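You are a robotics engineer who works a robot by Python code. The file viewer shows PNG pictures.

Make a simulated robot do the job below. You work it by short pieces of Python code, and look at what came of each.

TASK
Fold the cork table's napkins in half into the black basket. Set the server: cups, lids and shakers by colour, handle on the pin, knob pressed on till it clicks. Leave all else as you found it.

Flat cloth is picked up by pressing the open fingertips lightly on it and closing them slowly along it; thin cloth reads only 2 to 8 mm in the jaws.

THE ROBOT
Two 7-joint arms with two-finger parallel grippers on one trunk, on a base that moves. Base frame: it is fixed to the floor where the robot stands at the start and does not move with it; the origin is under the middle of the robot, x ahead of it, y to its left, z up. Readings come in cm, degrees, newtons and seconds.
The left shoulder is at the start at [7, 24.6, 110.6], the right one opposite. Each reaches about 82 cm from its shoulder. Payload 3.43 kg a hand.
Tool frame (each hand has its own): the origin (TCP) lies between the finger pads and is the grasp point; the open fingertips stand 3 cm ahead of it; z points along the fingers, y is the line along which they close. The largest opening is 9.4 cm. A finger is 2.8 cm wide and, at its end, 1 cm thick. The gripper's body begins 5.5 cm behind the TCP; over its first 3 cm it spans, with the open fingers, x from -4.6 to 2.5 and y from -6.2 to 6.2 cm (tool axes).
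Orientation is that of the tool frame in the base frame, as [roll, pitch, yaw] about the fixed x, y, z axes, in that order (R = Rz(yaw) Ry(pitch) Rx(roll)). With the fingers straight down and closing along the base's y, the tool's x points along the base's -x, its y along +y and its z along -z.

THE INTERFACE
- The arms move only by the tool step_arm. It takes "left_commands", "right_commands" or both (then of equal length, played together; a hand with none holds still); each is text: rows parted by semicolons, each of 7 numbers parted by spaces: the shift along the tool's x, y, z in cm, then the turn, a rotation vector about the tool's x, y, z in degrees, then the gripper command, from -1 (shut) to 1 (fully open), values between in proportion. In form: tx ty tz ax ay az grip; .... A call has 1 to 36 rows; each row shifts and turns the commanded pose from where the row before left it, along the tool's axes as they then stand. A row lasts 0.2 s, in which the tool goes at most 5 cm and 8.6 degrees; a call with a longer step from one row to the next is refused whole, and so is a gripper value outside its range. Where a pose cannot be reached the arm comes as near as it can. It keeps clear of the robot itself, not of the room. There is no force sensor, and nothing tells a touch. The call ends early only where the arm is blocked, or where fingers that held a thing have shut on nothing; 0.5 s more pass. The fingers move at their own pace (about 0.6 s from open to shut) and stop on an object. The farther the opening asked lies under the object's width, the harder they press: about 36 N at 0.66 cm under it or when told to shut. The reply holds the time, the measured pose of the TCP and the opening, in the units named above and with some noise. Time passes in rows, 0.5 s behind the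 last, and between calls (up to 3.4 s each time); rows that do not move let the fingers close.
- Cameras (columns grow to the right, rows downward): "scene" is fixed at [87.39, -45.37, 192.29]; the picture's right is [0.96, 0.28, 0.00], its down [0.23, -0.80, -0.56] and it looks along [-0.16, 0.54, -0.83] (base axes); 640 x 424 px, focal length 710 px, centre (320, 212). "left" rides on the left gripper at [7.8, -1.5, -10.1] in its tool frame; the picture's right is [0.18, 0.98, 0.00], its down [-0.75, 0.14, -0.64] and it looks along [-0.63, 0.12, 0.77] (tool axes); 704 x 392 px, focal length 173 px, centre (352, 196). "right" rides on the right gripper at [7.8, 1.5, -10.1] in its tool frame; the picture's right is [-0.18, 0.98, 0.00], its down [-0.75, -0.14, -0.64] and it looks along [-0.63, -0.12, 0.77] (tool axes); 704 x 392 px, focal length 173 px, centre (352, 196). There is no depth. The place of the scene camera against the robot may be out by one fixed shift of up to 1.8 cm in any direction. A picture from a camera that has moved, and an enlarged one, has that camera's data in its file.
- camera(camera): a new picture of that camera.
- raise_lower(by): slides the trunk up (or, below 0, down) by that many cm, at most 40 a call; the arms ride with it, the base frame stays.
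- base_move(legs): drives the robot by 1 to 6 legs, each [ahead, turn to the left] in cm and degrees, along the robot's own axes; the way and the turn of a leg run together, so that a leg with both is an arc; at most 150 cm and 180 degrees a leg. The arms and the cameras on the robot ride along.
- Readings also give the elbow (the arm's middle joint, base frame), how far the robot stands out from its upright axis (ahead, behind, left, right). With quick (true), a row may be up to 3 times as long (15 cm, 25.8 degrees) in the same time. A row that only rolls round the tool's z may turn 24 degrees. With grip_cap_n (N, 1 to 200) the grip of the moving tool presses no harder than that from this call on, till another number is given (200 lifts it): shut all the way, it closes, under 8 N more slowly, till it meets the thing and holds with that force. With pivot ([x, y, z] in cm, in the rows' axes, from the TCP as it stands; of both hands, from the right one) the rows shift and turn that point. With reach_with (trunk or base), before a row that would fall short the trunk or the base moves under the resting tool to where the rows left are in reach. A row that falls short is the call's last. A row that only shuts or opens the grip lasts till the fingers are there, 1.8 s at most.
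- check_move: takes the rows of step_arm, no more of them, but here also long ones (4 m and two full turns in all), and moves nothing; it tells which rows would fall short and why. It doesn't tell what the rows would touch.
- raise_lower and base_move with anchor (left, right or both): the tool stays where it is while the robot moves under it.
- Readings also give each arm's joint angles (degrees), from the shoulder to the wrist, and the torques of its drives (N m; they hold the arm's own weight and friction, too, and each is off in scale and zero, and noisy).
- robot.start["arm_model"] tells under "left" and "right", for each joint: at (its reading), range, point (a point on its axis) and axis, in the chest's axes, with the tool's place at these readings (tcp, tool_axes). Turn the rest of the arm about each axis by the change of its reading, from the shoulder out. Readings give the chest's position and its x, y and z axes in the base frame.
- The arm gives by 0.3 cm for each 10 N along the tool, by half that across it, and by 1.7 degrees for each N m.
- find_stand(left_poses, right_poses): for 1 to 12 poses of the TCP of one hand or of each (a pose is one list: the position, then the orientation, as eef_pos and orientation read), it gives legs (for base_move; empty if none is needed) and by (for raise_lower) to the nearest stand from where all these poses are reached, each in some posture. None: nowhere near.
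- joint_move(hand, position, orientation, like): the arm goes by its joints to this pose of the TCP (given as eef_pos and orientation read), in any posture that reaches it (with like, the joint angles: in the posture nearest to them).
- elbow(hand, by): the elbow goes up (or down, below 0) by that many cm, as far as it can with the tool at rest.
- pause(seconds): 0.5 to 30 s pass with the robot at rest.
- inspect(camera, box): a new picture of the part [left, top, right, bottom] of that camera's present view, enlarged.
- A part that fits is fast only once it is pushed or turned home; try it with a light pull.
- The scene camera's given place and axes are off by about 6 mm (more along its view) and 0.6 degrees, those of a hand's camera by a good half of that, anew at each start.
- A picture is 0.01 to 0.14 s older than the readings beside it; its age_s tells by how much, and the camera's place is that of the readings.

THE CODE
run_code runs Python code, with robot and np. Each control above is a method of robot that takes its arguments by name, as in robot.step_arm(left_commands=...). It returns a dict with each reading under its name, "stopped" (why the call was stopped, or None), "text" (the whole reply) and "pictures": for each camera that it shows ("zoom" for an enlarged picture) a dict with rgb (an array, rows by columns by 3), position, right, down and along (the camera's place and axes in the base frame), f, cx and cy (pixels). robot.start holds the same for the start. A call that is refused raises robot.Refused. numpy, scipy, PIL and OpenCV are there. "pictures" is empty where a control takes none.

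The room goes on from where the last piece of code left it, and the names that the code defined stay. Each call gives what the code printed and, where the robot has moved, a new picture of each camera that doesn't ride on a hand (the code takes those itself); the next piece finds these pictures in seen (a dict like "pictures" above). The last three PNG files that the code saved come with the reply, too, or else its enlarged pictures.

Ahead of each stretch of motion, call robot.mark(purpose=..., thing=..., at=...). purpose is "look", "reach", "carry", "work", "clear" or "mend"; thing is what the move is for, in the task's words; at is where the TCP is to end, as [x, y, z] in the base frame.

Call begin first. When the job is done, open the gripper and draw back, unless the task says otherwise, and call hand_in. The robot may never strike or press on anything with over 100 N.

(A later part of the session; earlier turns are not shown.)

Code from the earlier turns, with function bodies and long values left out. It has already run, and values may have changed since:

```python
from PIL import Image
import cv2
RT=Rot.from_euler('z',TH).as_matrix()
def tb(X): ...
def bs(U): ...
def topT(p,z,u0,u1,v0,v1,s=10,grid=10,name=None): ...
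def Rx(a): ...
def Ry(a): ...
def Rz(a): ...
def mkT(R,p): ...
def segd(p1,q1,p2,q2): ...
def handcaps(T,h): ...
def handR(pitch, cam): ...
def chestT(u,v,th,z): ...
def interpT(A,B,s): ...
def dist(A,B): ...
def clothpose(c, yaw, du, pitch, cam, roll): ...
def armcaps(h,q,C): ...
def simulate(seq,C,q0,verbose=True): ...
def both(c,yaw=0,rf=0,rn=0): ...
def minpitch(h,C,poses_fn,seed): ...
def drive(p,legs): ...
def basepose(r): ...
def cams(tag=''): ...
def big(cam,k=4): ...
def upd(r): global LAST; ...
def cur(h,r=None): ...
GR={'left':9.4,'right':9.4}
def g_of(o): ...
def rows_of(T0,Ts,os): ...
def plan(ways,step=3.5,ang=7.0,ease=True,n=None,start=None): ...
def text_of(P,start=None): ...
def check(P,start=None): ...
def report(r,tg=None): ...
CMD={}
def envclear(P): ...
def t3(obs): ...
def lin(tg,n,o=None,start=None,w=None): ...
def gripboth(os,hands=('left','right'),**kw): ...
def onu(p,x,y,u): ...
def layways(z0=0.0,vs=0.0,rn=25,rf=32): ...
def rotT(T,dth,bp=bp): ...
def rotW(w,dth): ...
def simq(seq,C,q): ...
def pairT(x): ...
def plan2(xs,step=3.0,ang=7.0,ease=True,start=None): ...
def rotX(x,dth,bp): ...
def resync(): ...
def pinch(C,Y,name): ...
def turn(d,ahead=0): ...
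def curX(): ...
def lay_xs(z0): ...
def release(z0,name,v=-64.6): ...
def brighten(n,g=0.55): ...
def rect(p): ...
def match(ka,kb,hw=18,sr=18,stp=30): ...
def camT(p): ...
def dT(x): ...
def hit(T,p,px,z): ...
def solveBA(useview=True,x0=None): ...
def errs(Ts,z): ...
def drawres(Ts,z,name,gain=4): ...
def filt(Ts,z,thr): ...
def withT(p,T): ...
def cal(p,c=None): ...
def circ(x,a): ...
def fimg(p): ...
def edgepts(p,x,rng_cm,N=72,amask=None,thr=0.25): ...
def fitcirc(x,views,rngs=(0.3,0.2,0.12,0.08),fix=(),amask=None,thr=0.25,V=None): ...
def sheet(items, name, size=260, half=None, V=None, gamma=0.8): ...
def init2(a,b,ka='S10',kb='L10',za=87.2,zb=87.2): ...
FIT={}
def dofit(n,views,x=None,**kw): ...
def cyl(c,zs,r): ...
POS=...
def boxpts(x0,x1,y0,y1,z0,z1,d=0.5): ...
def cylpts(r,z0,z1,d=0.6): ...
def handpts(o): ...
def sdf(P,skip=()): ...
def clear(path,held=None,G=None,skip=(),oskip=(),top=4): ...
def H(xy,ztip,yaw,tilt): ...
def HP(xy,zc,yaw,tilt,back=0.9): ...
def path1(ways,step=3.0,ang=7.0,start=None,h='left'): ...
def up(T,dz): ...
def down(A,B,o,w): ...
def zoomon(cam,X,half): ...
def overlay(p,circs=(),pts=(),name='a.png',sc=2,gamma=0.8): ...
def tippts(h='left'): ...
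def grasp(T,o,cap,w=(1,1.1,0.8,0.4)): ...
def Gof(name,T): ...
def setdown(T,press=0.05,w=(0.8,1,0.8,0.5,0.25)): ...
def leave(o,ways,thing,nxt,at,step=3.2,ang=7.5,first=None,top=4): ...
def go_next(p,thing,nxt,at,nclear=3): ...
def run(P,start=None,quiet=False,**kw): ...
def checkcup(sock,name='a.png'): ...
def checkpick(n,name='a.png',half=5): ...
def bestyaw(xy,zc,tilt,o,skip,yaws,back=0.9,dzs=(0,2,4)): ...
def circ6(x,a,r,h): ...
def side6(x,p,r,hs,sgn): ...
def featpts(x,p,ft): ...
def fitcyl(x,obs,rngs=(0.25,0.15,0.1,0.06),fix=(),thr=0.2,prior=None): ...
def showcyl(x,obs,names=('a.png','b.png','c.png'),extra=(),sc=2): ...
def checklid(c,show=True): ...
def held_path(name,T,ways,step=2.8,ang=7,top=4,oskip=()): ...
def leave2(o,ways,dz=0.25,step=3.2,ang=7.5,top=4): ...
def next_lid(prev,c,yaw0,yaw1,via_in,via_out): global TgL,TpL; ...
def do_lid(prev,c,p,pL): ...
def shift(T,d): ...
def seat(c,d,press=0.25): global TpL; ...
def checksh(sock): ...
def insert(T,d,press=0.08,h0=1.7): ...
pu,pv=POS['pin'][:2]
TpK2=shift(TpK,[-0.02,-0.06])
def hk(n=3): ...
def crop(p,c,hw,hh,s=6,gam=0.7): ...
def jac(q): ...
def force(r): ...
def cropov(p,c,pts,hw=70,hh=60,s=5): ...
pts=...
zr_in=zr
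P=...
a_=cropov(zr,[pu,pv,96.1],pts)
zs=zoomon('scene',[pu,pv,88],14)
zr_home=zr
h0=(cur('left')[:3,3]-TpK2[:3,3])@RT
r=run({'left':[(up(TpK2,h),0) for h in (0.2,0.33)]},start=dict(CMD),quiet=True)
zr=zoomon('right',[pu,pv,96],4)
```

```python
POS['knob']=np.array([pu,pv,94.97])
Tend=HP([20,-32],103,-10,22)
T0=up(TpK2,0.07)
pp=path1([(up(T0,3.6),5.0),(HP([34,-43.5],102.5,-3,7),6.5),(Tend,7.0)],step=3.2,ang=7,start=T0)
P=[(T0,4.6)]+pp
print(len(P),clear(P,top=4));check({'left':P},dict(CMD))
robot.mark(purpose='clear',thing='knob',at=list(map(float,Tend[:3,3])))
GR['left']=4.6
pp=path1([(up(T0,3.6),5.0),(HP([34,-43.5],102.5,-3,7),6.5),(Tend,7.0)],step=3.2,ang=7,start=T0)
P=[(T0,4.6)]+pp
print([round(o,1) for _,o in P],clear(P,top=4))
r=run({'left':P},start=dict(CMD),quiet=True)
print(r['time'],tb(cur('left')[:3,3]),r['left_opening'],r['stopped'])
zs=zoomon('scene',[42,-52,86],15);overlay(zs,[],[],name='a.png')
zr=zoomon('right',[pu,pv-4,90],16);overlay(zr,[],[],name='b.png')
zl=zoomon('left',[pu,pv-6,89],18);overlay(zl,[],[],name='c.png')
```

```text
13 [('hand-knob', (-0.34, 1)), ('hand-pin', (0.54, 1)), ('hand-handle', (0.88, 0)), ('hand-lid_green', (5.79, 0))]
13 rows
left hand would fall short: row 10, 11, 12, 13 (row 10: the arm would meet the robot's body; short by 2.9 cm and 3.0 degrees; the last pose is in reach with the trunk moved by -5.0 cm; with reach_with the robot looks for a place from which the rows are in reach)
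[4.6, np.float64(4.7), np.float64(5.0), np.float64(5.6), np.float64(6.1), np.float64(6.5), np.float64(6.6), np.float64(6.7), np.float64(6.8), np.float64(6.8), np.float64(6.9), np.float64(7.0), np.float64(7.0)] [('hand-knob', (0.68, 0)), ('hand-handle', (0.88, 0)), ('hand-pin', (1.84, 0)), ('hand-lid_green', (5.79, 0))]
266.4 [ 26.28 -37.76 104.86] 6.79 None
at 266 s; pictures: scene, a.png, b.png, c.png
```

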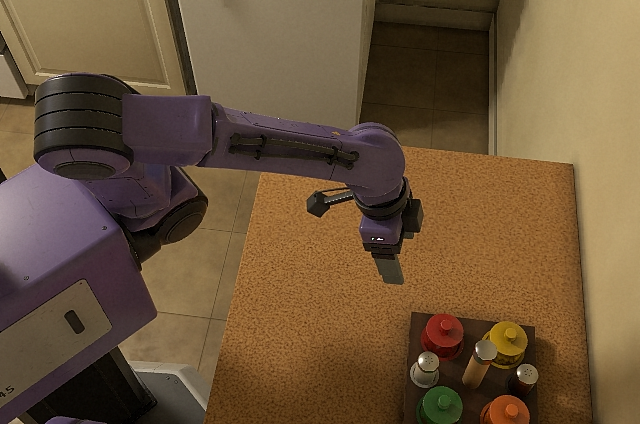

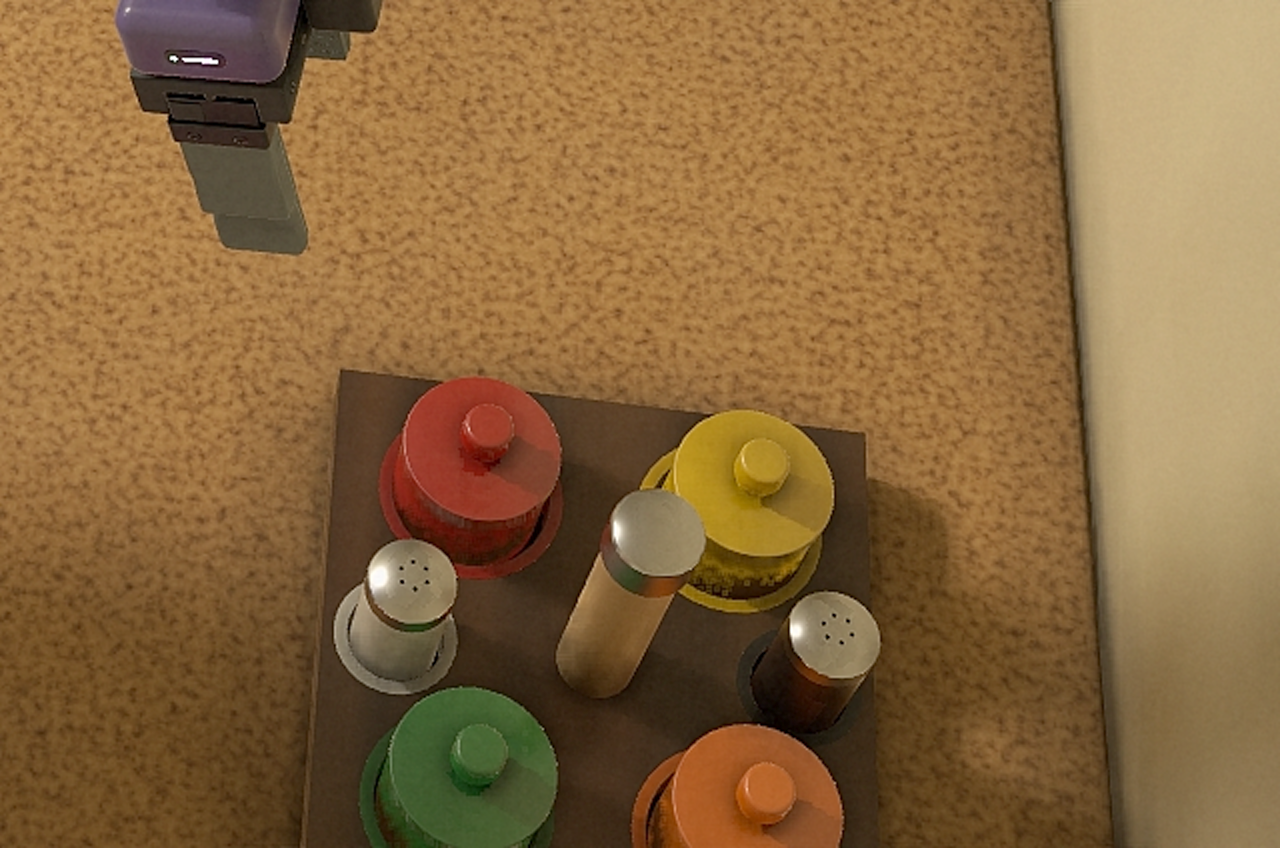

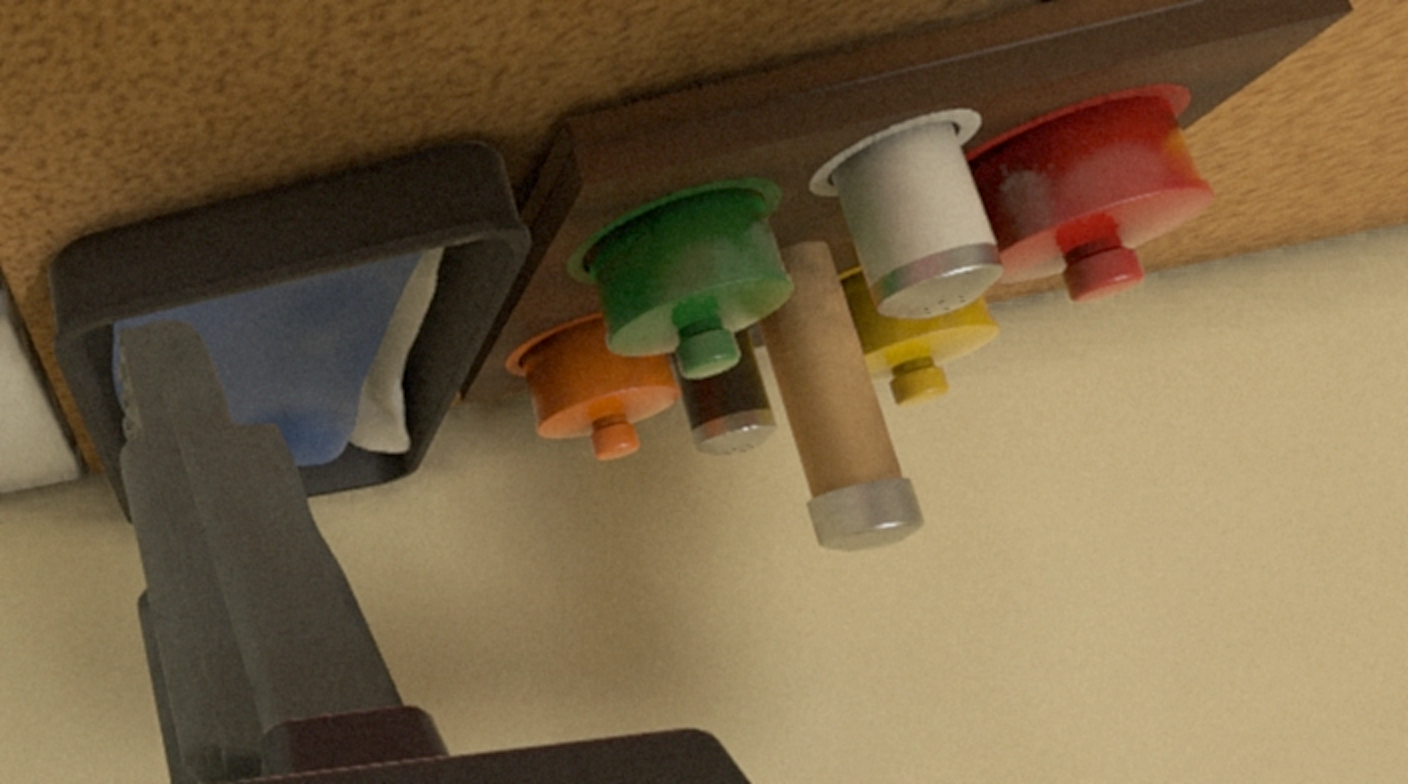

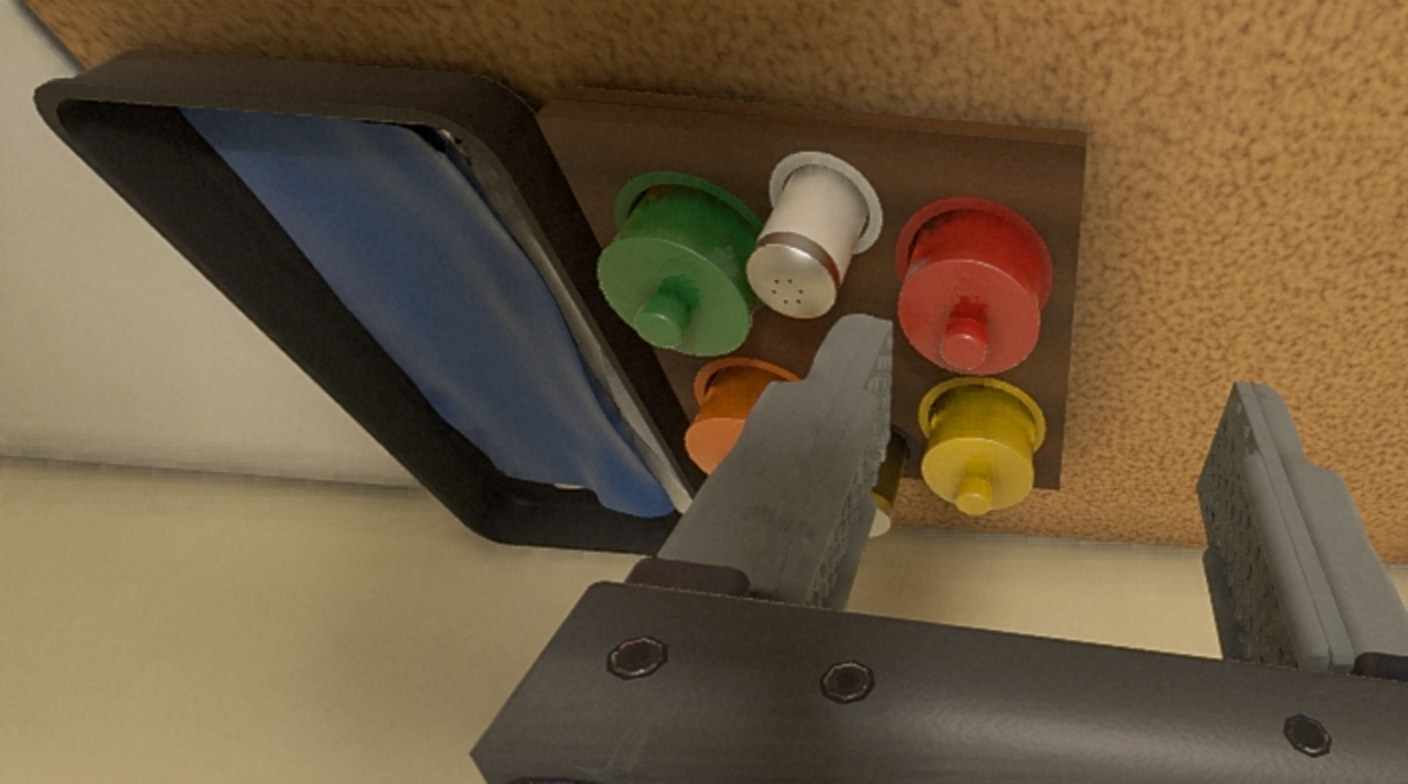

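```python
resync()
print(clear([(cur('left'),6.8)],top=3),tb(cur('right')[:3,3]))
zr=zoomon('right',[pu,pv,96],4)
Image.fromarray(np.hstack([cropov(z_,[pu,pv,96.1],pts) for z_ in (zr_home,zr)])).save('a.png')
zs=zoomon('scene',[pu,pv,88],11)
cs=[np.array([*POS[k][:2],88.5,2.9]) for k in ('lid_red','lid_yellow','lid_green','lid_orange')]+[np.array([*POS[k][:2],90.07,1.58]) for k in ('sh_white','sh_black')]
overlay(zs,cs,[],name='b.png')
ims=[cv2.resize(robot.camera(camera=c)['pictures'][c]['rgb'][::-1,::-1],None,fx=1.8,fy=1.8,interpolation=cv2.INTER_CUBIC) for c in ('left','right')]
Image.fromarray(np.vstack(ims)).save('c.png')
```

```text
[('hand-sh_white', (13.24, 0)), ('hand-knob', (13.47, 0)), ('hand-lid_red', (13.6, 0))] [  6.4  -76.06 100.99]
at 266 s; pictures: a.png, b.png, c.png
```

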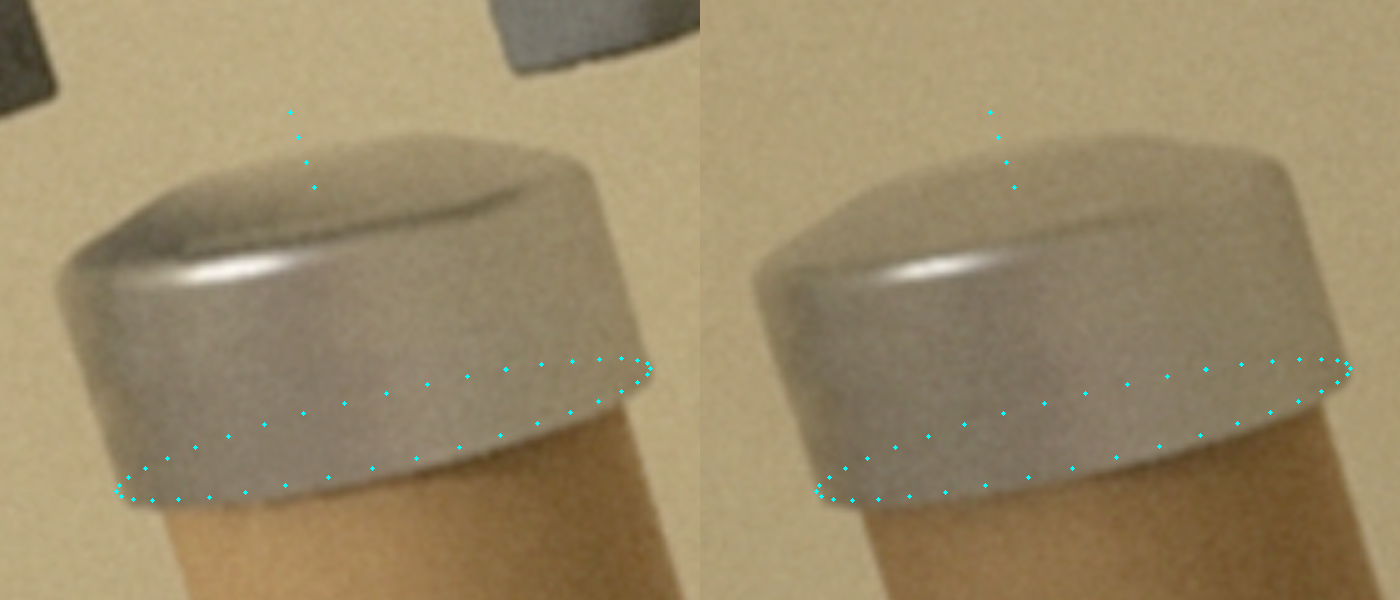

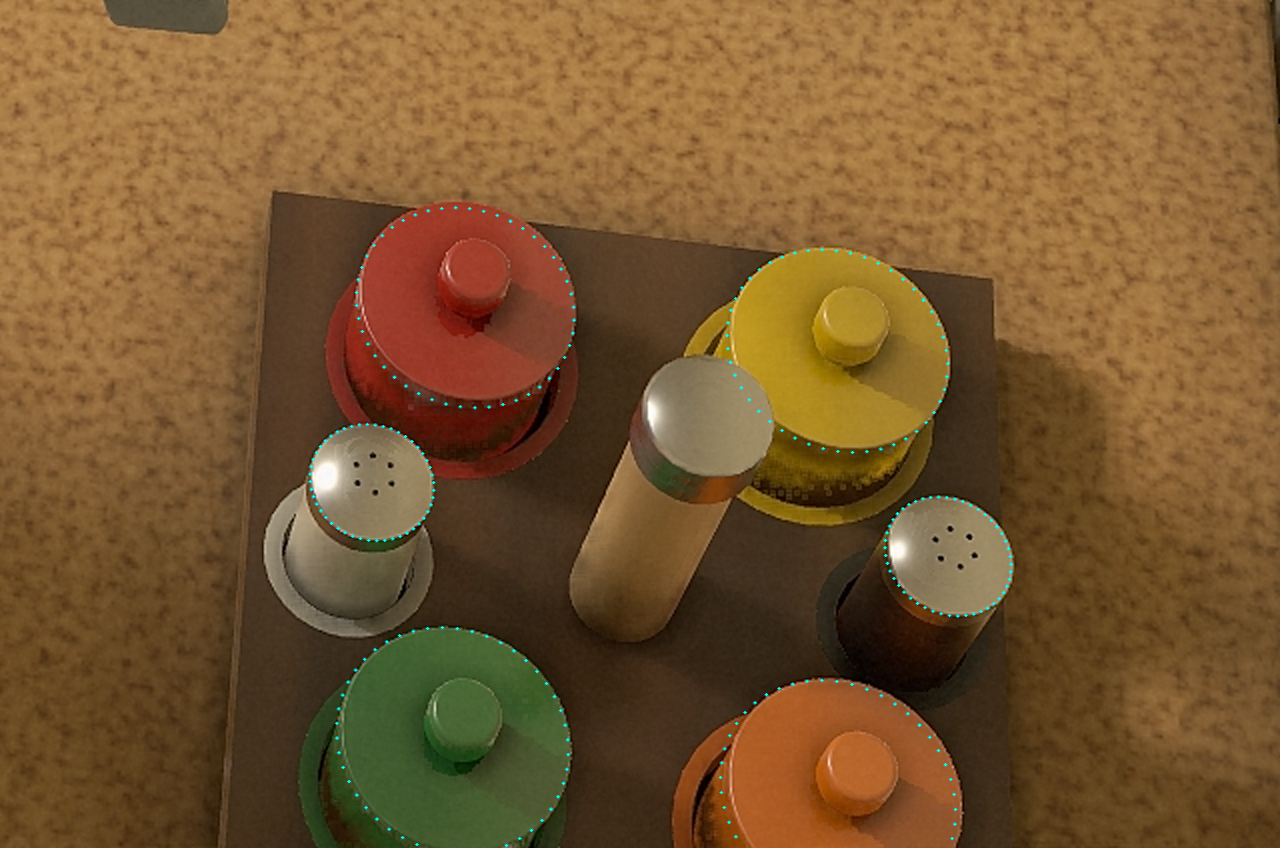

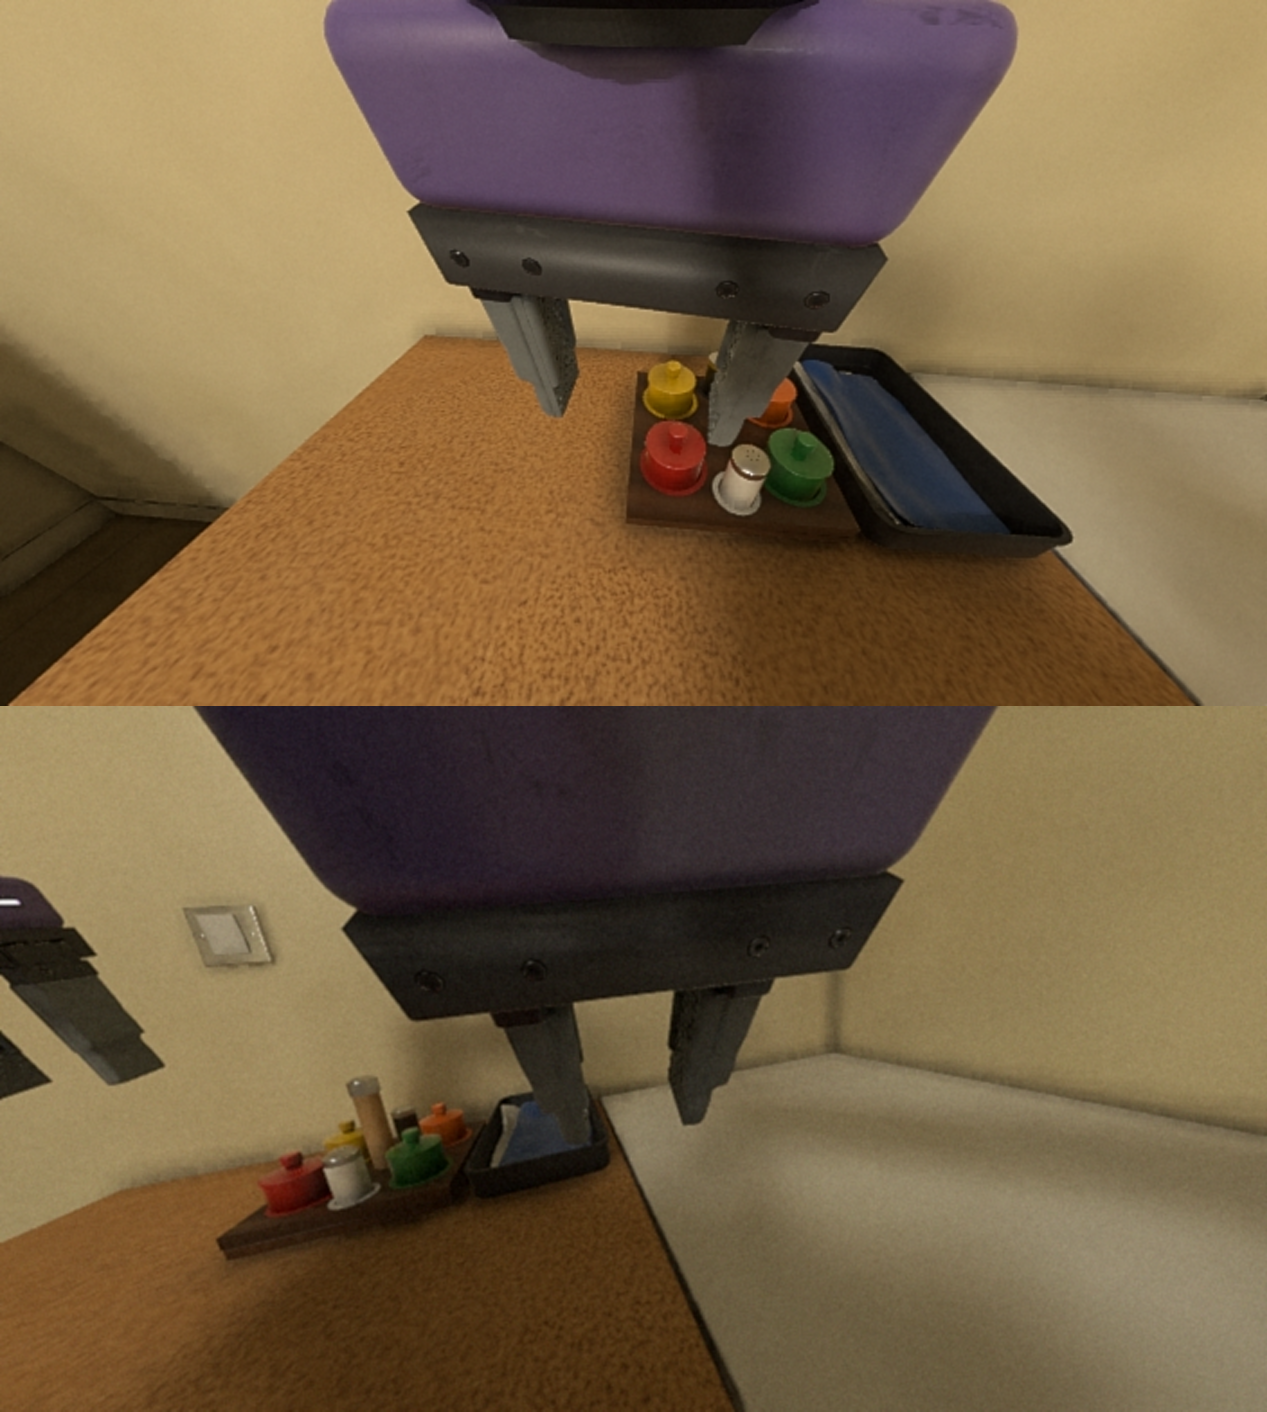

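```python
tiles=[]
for k in ('lid_red','lid_yellow','lid_green','lid_orange'):
    c=[*POS[k][:2],88.5]
    zs=zoomon('scene',c,5);zl=zoomon('left',c,5);zr=zoomon('right',c,5)
    ob=[(zs,[('c',2.9,0,0,360)]),(zl,[('c',2.9,0,0,360)]),(zr,[('c',2.9,0,-90,90)])]
    x=fitcyl([*c,0,0],ob,rngs=(0.3,0.2,0.1,0.06));print(k,x)
    if k=='lid_red':
        overlay(zl,[np.array([*x[0][:3],2.9])],[],name='a.png')
    tiles.append(crop(zr,[c[0],c[1],87.5],170,110,2))
Image.fromarray(np.vstack([np.hstack(tiles[:2]),np.hstack(tiles[2:])])).save('b.png')
```

```text
lid_red (array([ 35.58, -41.83,  88.39,  -0.97,   0.71]), 132, 0.013)
lid_yellow (array([ 45.45, -41.84,  88.37,  -0.26,  -0.12]), 118, 0.01)
lid_green (array([ 35.79, -53.91,  88.38,  -0.94,   1.36]), 108, 0.013)
lid_orange (array([ 45.49, -53.95,  88.41,   0.74,   1.08]), 78, 0.009)
at 266 s; pictures: a.png, b.png
```

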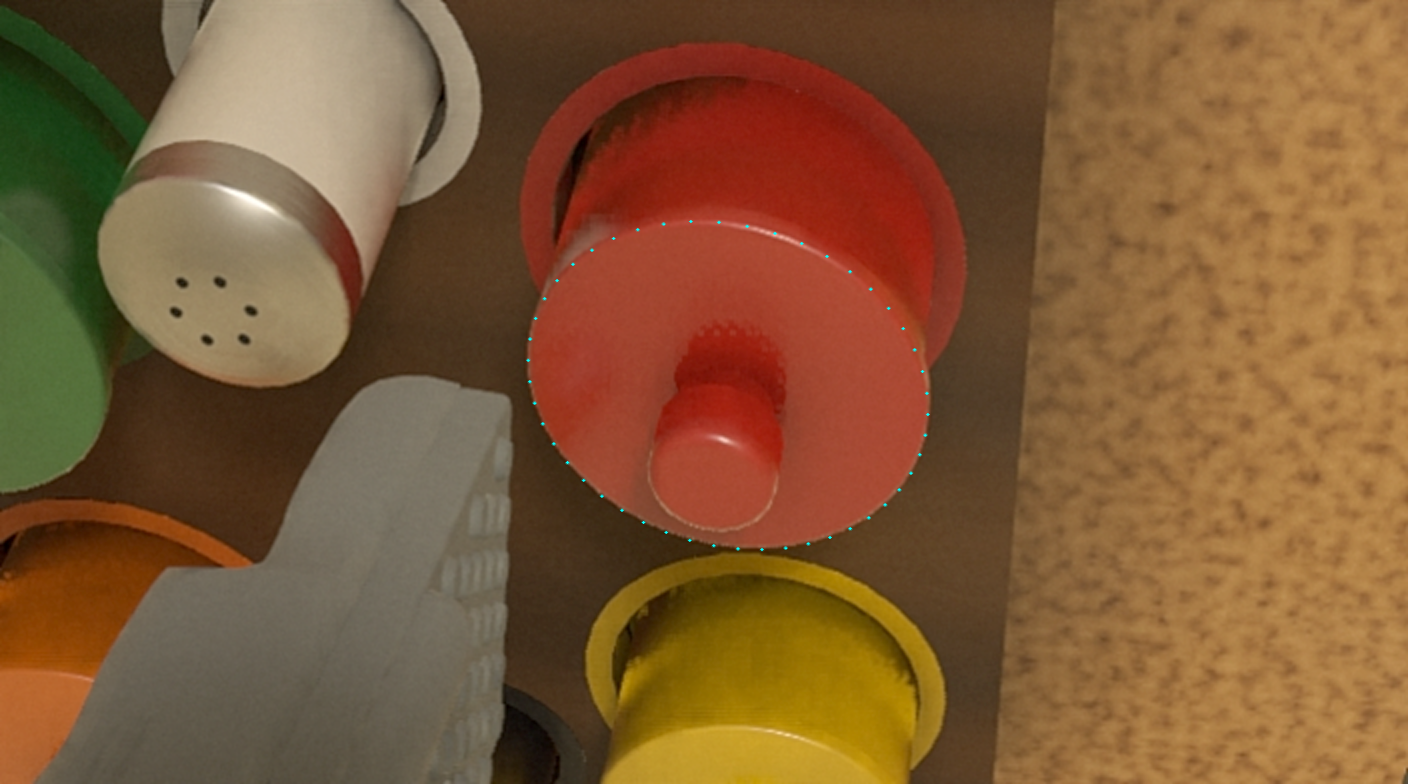

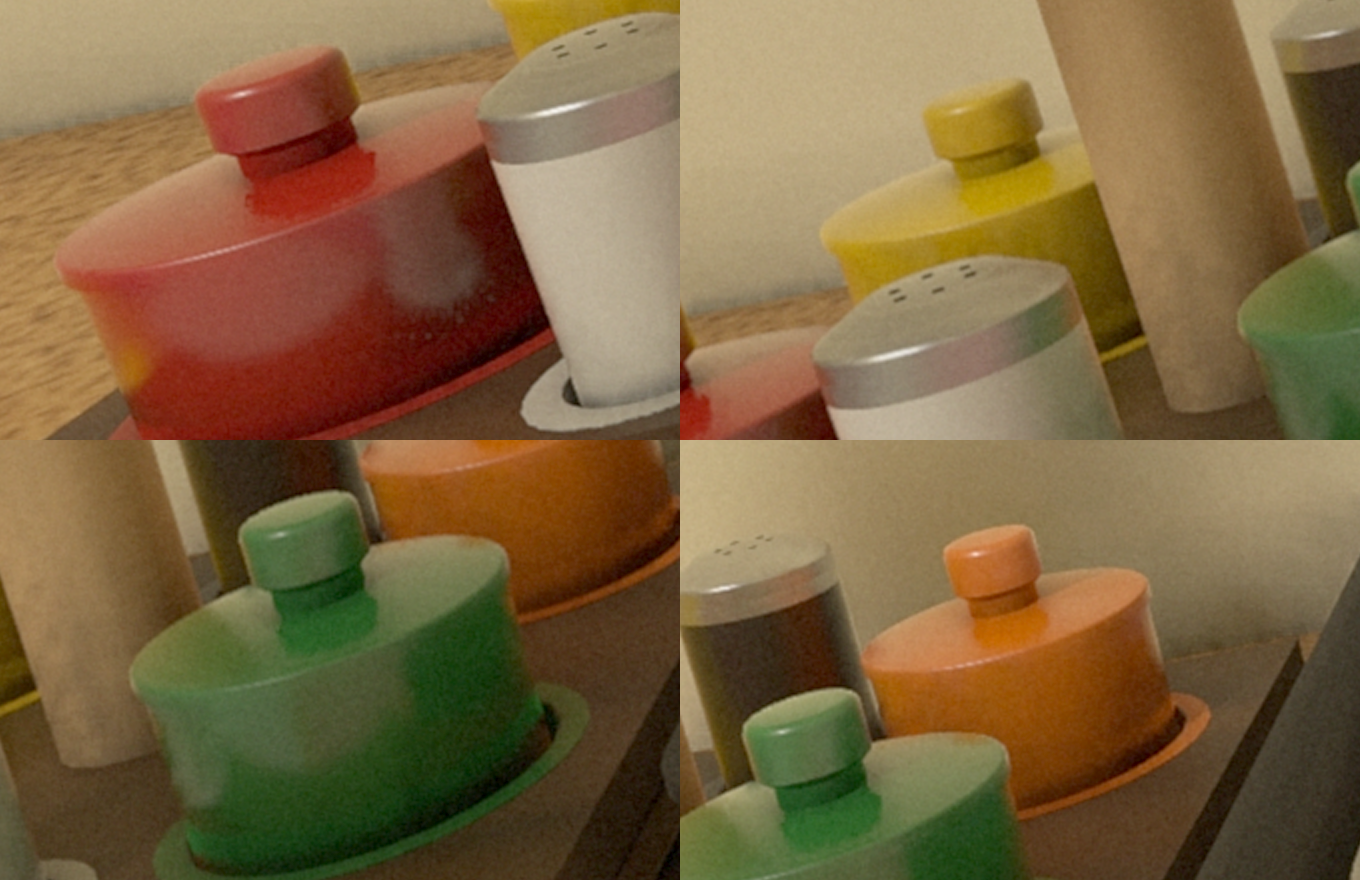

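Request:
hand_in()

```text
Handed in.
```

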